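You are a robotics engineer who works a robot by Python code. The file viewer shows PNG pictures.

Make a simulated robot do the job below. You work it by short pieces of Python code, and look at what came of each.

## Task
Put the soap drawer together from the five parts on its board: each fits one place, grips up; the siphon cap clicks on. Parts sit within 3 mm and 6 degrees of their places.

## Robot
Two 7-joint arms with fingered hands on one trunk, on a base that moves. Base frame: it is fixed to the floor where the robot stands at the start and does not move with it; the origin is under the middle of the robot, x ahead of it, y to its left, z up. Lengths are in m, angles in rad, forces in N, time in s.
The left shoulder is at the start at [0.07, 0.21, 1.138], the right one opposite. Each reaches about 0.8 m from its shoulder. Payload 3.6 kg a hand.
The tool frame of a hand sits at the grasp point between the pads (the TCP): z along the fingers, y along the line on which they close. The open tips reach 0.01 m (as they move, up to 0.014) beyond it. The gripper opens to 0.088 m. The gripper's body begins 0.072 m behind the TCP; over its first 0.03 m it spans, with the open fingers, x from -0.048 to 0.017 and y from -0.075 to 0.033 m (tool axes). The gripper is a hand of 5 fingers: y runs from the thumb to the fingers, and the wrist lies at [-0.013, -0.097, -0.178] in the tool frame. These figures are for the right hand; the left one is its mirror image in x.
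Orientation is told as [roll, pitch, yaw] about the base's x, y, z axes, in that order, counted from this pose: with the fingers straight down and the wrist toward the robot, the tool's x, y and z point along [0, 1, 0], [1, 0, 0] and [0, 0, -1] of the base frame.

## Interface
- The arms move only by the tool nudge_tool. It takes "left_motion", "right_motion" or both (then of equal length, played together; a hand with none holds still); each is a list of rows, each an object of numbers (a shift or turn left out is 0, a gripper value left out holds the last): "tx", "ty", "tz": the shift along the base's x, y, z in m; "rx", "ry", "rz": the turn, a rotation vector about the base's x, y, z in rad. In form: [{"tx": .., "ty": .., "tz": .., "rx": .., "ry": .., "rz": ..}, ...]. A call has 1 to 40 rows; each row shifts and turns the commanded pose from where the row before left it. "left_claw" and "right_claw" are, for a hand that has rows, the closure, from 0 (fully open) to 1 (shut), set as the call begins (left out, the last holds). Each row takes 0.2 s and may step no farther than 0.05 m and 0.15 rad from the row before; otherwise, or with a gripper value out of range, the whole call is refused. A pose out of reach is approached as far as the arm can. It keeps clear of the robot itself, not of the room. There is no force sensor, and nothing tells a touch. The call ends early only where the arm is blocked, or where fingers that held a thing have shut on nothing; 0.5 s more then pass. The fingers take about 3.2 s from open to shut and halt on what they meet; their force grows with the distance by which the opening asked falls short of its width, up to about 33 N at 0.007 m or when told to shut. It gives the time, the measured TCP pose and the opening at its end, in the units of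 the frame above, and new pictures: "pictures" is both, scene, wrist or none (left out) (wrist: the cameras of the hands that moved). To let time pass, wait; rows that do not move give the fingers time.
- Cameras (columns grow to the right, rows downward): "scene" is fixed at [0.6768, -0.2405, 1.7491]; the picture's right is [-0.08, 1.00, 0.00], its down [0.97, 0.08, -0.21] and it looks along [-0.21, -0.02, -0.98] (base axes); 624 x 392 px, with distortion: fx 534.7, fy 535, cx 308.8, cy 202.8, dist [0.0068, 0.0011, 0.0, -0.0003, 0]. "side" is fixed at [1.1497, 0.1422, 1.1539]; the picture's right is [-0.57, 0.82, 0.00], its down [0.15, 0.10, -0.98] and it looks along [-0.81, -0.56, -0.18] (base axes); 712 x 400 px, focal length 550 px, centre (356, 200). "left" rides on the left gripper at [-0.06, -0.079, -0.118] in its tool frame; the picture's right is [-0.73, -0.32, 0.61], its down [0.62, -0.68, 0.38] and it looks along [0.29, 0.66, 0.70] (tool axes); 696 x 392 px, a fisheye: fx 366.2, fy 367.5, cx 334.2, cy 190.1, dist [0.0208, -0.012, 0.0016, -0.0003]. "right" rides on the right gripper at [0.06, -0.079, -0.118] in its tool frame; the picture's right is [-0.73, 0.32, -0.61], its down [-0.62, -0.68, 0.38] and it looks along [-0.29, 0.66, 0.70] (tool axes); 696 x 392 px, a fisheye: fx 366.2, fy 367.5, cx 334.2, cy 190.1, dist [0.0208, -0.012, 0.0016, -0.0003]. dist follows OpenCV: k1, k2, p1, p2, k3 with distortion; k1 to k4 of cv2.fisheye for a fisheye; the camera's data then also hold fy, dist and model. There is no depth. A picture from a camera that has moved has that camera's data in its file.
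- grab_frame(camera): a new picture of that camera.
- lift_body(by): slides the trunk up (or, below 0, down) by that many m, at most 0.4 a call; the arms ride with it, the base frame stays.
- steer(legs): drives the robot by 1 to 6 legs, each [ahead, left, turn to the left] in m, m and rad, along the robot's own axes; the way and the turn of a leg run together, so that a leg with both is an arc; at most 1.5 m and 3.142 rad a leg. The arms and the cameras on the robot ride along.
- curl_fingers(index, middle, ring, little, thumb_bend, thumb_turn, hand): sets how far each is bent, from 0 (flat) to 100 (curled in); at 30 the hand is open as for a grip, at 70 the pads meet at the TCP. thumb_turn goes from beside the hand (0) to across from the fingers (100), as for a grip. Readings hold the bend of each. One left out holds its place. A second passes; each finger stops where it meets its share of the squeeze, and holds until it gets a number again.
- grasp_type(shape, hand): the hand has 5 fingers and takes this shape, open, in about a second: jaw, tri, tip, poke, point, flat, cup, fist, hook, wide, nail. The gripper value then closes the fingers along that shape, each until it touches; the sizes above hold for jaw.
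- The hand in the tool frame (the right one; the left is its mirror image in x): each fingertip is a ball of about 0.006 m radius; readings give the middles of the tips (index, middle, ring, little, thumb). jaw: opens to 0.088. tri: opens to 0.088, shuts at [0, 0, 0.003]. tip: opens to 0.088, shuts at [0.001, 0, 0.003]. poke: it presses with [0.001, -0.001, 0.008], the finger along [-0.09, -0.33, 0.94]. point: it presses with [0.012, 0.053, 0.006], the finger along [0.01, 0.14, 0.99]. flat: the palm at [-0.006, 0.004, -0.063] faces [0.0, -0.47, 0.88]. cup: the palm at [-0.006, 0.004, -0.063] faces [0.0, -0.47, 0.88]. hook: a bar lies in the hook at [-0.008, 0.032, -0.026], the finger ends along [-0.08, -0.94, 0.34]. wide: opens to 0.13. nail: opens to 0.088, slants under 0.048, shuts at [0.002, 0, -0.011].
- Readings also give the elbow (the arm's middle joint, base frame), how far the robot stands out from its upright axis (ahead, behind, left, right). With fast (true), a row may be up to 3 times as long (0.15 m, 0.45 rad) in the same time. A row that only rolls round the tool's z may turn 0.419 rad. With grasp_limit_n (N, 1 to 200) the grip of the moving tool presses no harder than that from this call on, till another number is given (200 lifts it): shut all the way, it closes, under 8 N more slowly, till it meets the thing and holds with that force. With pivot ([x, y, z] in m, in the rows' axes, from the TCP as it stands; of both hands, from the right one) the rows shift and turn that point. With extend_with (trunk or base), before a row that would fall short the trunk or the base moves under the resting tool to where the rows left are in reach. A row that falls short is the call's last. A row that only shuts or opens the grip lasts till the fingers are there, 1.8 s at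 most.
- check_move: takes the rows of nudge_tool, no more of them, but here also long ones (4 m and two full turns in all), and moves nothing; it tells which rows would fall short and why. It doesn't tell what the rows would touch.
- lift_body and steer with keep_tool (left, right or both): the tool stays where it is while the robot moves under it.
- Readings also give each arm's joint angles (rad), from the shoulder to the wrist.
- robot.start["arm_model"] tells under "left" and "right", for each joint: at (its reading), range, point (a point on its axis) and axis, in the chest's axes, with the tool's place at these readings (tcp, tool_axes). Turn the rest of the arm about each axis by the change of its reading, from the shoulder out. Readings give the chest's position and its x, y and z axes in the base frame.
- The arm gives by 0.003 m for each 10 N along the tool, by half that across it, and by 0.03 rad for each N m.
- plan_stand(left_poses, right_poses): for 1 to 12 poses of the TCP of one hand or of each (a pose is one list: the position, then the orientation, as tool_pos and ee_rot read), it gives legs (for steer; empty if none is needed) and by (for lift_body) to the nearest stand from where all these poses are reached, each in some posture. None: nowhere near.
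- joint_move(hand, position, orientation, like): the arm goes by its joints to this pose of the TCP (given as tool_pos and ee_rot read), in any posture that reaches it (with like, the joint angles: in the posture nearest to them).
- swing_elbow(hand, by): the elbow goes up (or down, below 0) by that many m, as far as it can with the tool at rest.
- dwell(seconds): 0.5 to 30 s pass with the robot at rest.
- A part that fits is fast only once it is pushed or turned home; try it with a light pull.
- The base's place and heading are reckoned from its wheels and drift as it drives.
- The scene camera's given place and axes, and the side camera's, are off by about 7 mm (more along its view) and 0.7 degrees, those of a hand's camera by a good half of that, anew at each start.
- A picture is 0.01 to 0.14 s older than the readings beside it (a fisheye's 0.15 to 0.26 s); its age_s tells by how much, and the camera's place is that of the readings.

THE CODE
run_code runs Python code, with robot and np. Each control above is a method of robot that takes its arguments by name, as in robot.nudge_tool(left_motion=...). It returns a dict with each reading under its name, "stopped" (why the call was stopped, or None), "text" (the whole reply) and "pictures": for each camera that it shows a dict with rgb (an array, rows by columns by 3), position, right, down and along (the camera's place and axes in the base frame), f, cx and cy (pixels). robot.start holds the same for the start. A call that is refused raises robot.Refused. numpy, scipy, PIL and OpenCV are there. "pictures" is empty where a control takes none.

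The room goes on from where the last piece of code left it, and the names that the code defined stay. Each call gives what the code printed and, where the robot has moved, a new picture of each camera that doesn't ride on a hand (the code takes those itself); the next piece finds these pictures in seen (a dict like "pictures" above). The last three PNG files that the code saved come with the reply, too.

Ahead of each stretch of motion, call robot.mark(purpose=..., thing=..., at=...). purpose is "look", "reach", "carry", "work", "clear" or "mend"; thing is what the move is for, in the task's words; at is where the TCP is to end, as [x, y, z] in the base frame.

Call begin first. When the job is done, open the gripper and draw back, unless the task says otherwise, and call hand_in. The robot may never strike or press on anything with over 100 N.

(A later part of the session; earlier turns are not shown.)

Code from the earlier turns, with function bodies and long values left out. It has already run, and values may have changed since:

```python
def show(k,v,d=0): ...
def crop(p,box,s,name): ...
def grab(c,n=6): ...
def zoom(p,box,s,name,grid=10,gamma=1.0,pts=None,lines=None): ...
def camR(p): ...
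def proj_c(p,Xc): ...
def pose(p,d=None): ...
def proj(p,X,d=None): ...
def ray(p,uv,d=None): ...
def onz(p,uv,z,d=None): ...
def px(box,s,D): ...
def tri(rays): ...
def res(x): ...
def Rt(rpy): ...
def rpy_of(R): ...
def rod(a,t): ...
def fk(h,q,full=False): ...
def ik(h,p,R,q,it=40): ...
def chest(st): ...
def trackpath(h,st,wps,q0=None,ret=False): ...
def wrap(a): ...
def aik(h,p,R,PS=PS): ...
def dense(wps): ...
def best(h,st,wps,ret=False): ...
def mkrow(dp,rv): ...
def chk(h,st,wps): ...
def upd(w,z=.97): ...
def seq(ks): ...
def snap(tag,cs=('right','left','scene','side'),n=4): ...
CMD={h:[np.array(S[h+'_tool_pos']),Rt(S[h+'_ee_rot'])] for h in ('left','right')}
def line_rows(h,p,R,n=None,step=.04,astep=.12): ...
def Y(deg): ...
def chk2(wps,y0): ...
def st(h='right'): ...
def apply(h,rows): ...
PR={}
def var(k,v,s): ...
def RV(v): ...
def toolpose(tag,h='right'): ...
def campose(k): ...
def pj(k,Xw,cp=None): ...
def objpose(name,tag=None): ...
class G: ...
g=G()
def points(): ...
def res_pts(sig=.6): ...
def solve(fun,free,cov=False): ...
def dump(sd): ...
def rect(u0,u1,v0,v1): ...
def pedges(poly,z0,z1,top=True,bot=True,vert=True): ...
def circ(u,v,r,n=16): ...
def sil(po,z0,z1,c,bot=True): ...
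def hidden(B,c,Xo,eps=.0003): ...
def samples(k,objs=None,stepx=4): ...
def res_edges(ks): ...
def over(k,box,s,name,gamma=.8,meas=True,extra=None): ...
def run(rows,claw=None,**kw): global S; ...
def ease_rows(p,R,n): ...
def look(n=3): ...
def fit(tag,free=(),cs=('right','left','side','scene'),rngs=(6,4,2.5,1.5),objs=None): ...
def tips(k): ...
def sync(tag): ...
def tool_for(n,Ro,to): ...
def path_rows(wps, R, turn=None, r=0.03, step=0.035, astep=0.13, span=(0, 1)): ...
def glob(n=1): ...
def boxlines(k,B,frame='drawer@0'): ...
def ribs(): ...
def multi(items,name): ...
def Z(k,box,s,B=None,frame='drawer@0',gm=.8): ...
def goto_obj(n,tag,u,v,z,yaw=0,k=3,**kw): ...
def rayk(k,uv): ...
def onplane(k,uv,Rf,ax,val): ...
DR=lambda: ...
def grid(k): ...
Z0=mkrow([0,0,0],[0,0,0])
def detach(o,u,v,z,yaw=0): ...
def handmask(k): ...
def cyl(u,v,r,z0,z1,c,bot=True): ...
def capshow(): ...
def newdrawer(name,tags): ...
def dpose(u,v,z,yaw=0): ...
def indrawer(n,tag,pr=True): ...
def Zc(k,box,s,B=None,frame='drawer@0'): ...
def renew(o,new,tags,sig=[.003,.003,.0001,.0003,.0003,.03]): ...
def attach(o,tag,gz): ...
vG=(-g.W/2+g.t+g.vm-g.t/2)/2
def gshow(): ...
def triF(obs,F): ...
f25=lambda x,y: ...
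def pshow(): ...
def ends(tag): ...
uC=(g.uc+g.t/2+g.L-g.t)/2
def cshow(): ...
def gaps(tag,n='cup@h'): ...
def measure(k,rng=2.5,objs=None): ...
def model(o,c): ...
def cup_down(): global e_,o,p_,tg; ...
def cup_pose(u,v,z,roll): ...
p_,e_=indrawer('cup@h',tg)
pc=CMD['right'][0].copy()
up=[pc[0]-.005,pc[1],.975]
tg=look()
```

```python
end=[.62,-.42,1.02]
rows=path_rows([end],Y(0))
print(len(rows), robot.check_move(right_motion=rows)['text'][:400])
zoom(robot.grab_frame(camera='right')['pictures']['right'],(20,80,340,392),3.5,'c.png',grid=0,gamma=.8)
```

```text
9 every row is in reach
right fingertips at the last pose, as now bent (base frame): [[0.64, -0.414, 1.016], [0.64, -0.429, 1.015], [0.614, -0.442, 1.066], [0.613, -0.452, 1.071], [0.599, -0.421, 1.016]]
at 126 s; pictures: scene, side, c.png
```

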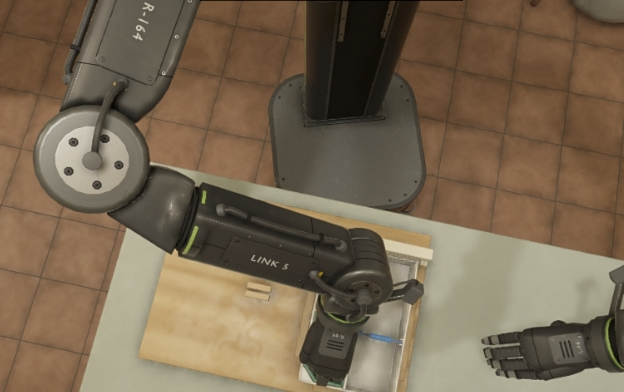

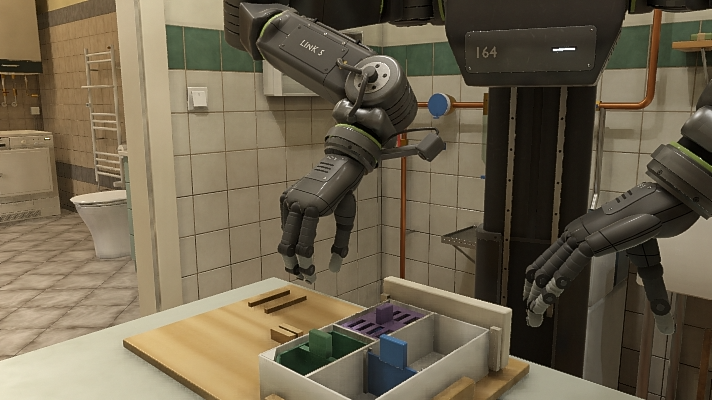

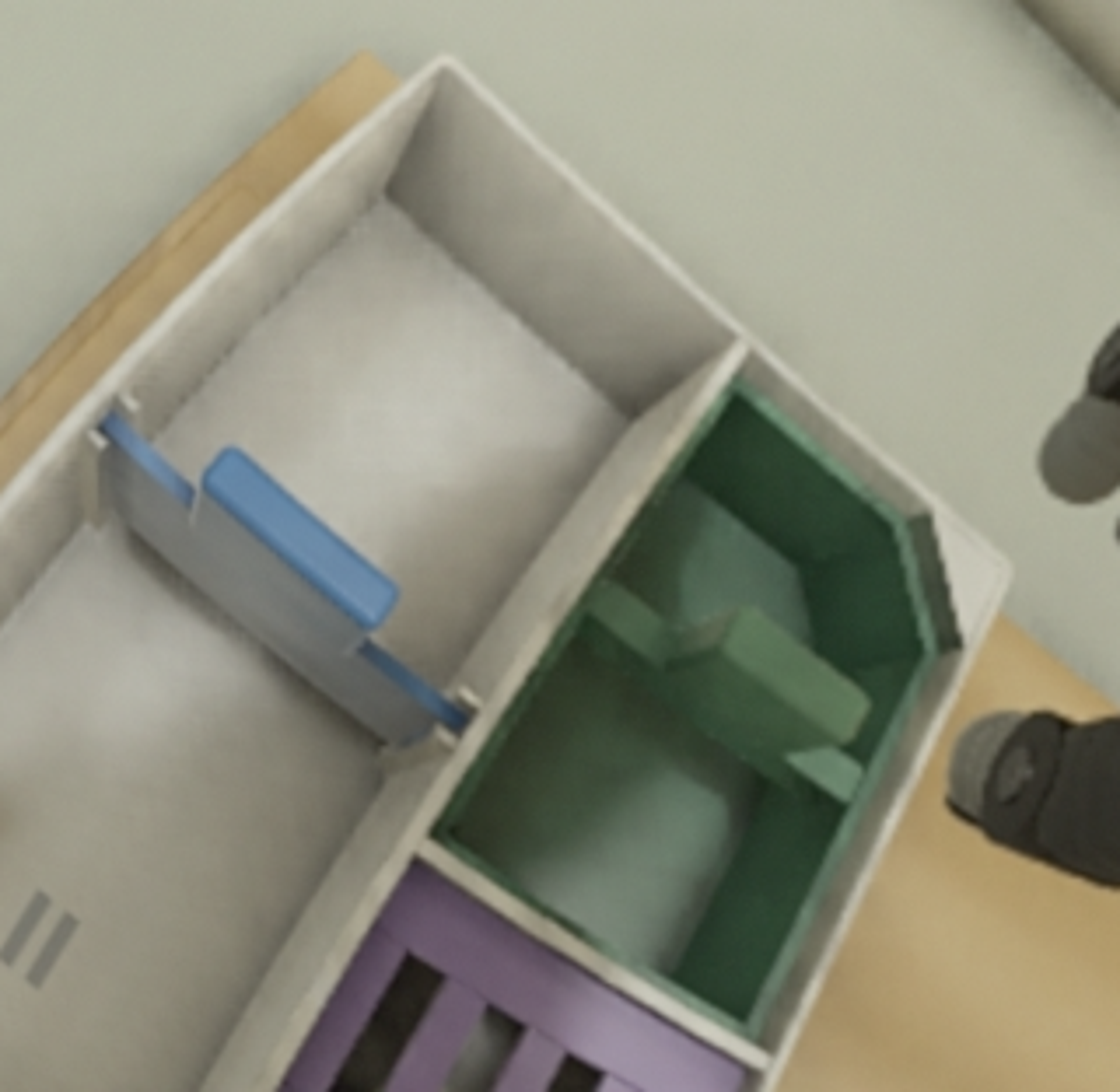

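```python
robot.mark(purpose='clear',thing='soap drawer',at=end)
run(rows,claw=0)
tg=look();fit(tg,['cup@p','div@p','grate@p','pan@p','drawer@1'])
for n in ['cup@p','div@p','grate@p','pan@p']: indrawer(n,tg)
zoom(robot.grab_frame(camera='scene')['pictures']['scene'],(260,210,460,392),6,'a.png',grid=0)
zoom(robot.grab_frame(camera='side')['pictures']['side'],(240,260,540,400),5,'b.png',grid=0)
zoom(robot.grab_frame(camera='right')['pictures']['right'],(0,0,400,392),3,'c.png',grid=0)
```

```text
t 128.2 None pos [0.6218, -0.4207, 1.0186] rot [ 0.11 -0.11 -0.17] open 0.0828 q [1.567, 1.485, -2.066, 2.264, 0.545, -0.937, 1.361] chest [0.1511, -0.1603, 1.3264]
   cmd [ 0.62 -0.42  1.02] [-0.  0.  0.] tips [[0.0067, 0.0492, 0.0021], [-0.0079, 0.0505, 0.0032], [0.001, -0.0501, 0.0006]]
tag 60 rms 0.64 tool [ 0.6199 -0.4199  1.0172] [ 0.09  0.01 -0.12] tool-cmd mm [-0.1  0.1 -2.8] [ 0.09  0.01 -0.12] sd [0.4 0.3 0.5]
   cup@p [ 0.7162 -0.2044  0.0038  0.0232 -0.0052 -0.1325] sd [0.0002 0.0002 0.0001 0.0045 0.0027 0.0038]
   div@p [ 0.6937 -0.1291  0.0045 -0.0084 -0.0128 -0.1433] sd [0.0002 0.0003 0.0001 0.005  0.0036 0.004 ]
   grate@p [ 0.61   -0.1901  0.0477  0.0109 -0.0088 -0.149 ] sd [0.0001 0.0001 0.0001 0.0056 0.0039 0.004 ]
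   pan@p [ 0.5514 -0.1419  0.0113 -0.0013 -0.0393 -0.1379] sd [0.0003 0.0002 0.0002 0.0027 0.0038 0.0025]
   drawer@1 [ 0.5599 -0.1442  0.     -0.     -0.0002 -0.1438] sd [0.0001 0.0001 0.0001 0.0003 0.0003 0.0011]
cup@p in drawer mm [163.29 -37.14   3.71] deg [ 1.33 -0.29  0.65]
div@p in drawer mm [130.24  34.18   4.46] deg [-0.48 -0.72  0.03]
grate@p in drawer mm [ 56.09 -38.22  47.62] deg [ 0.62 -0.49 -0.3 ]
pan@p in drawer mm [-8.76  1.13 11.31] deg [-0.08 -2.24  0.34]
at 128 s; pictures: scene, side, a.png, b.png, c.png
```

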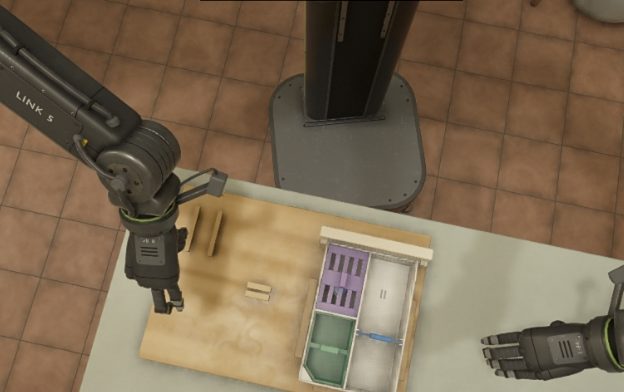

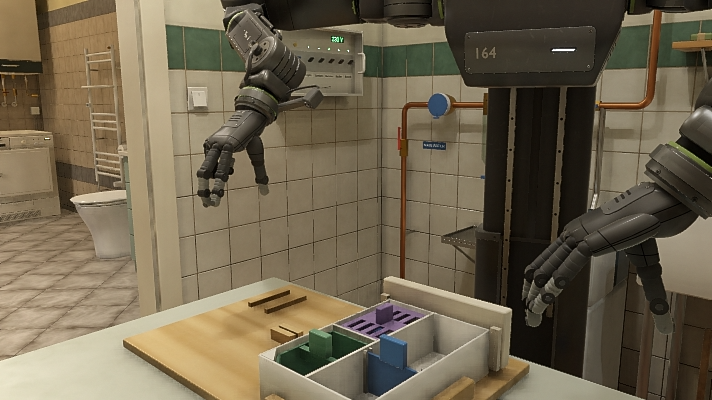

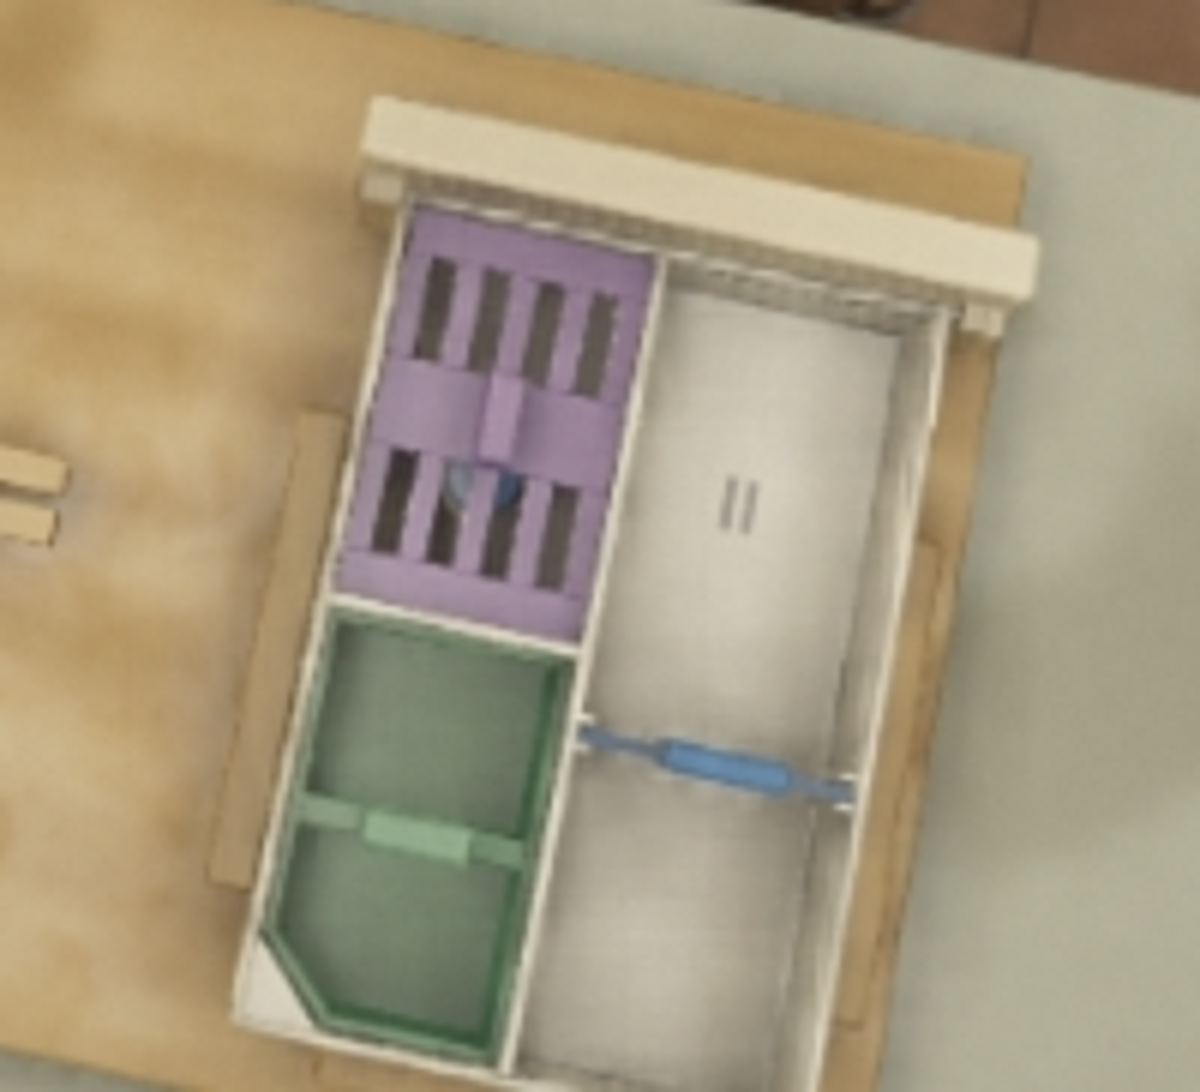

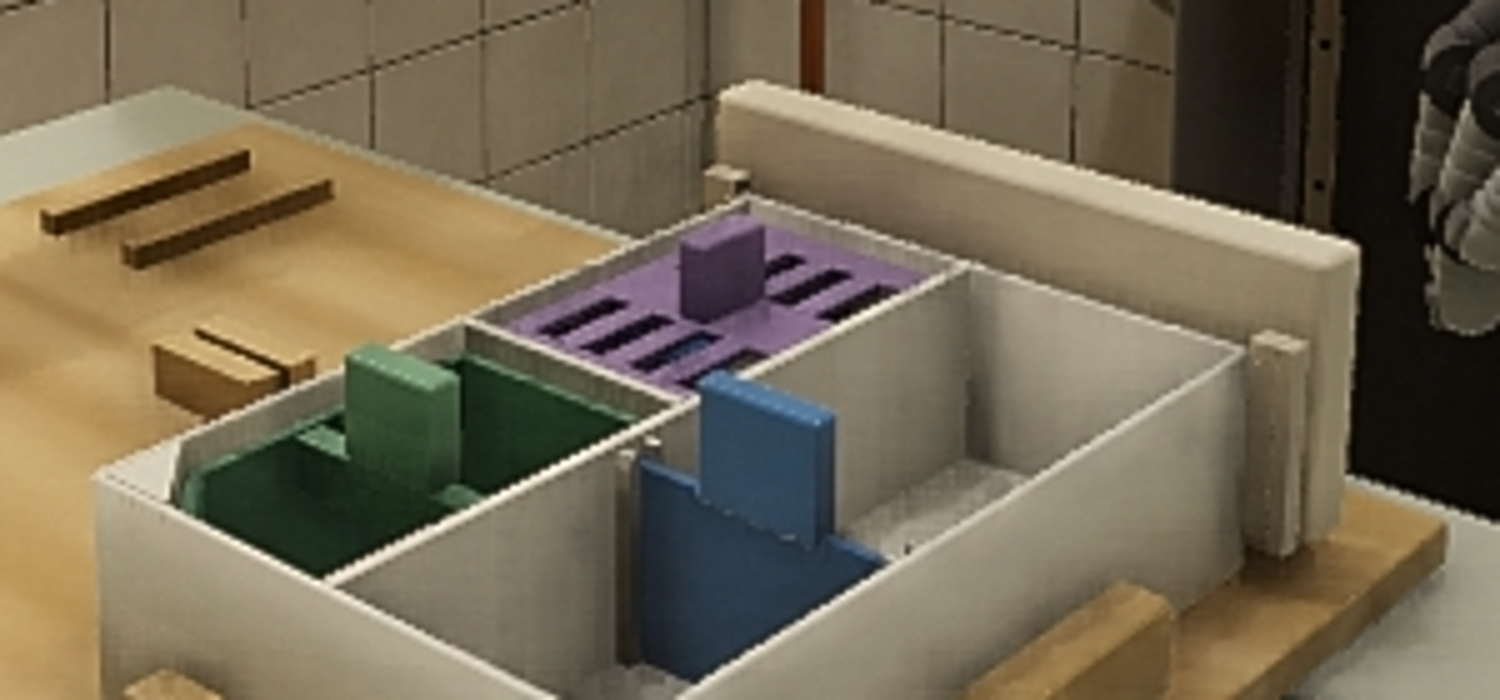

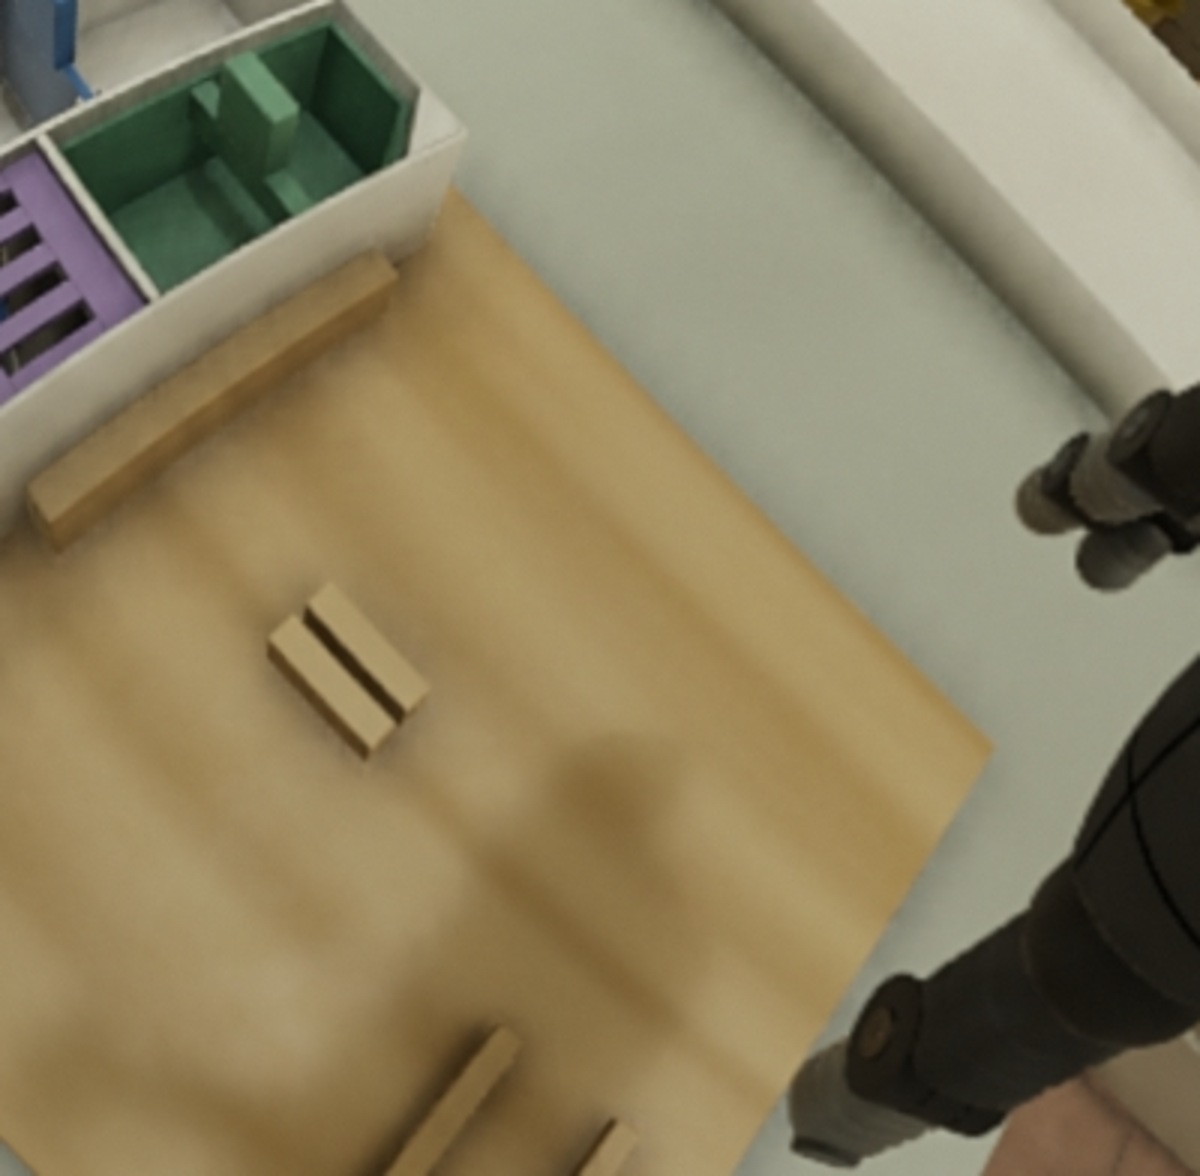

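Request:
hand_in()

```text
Handed in.
```

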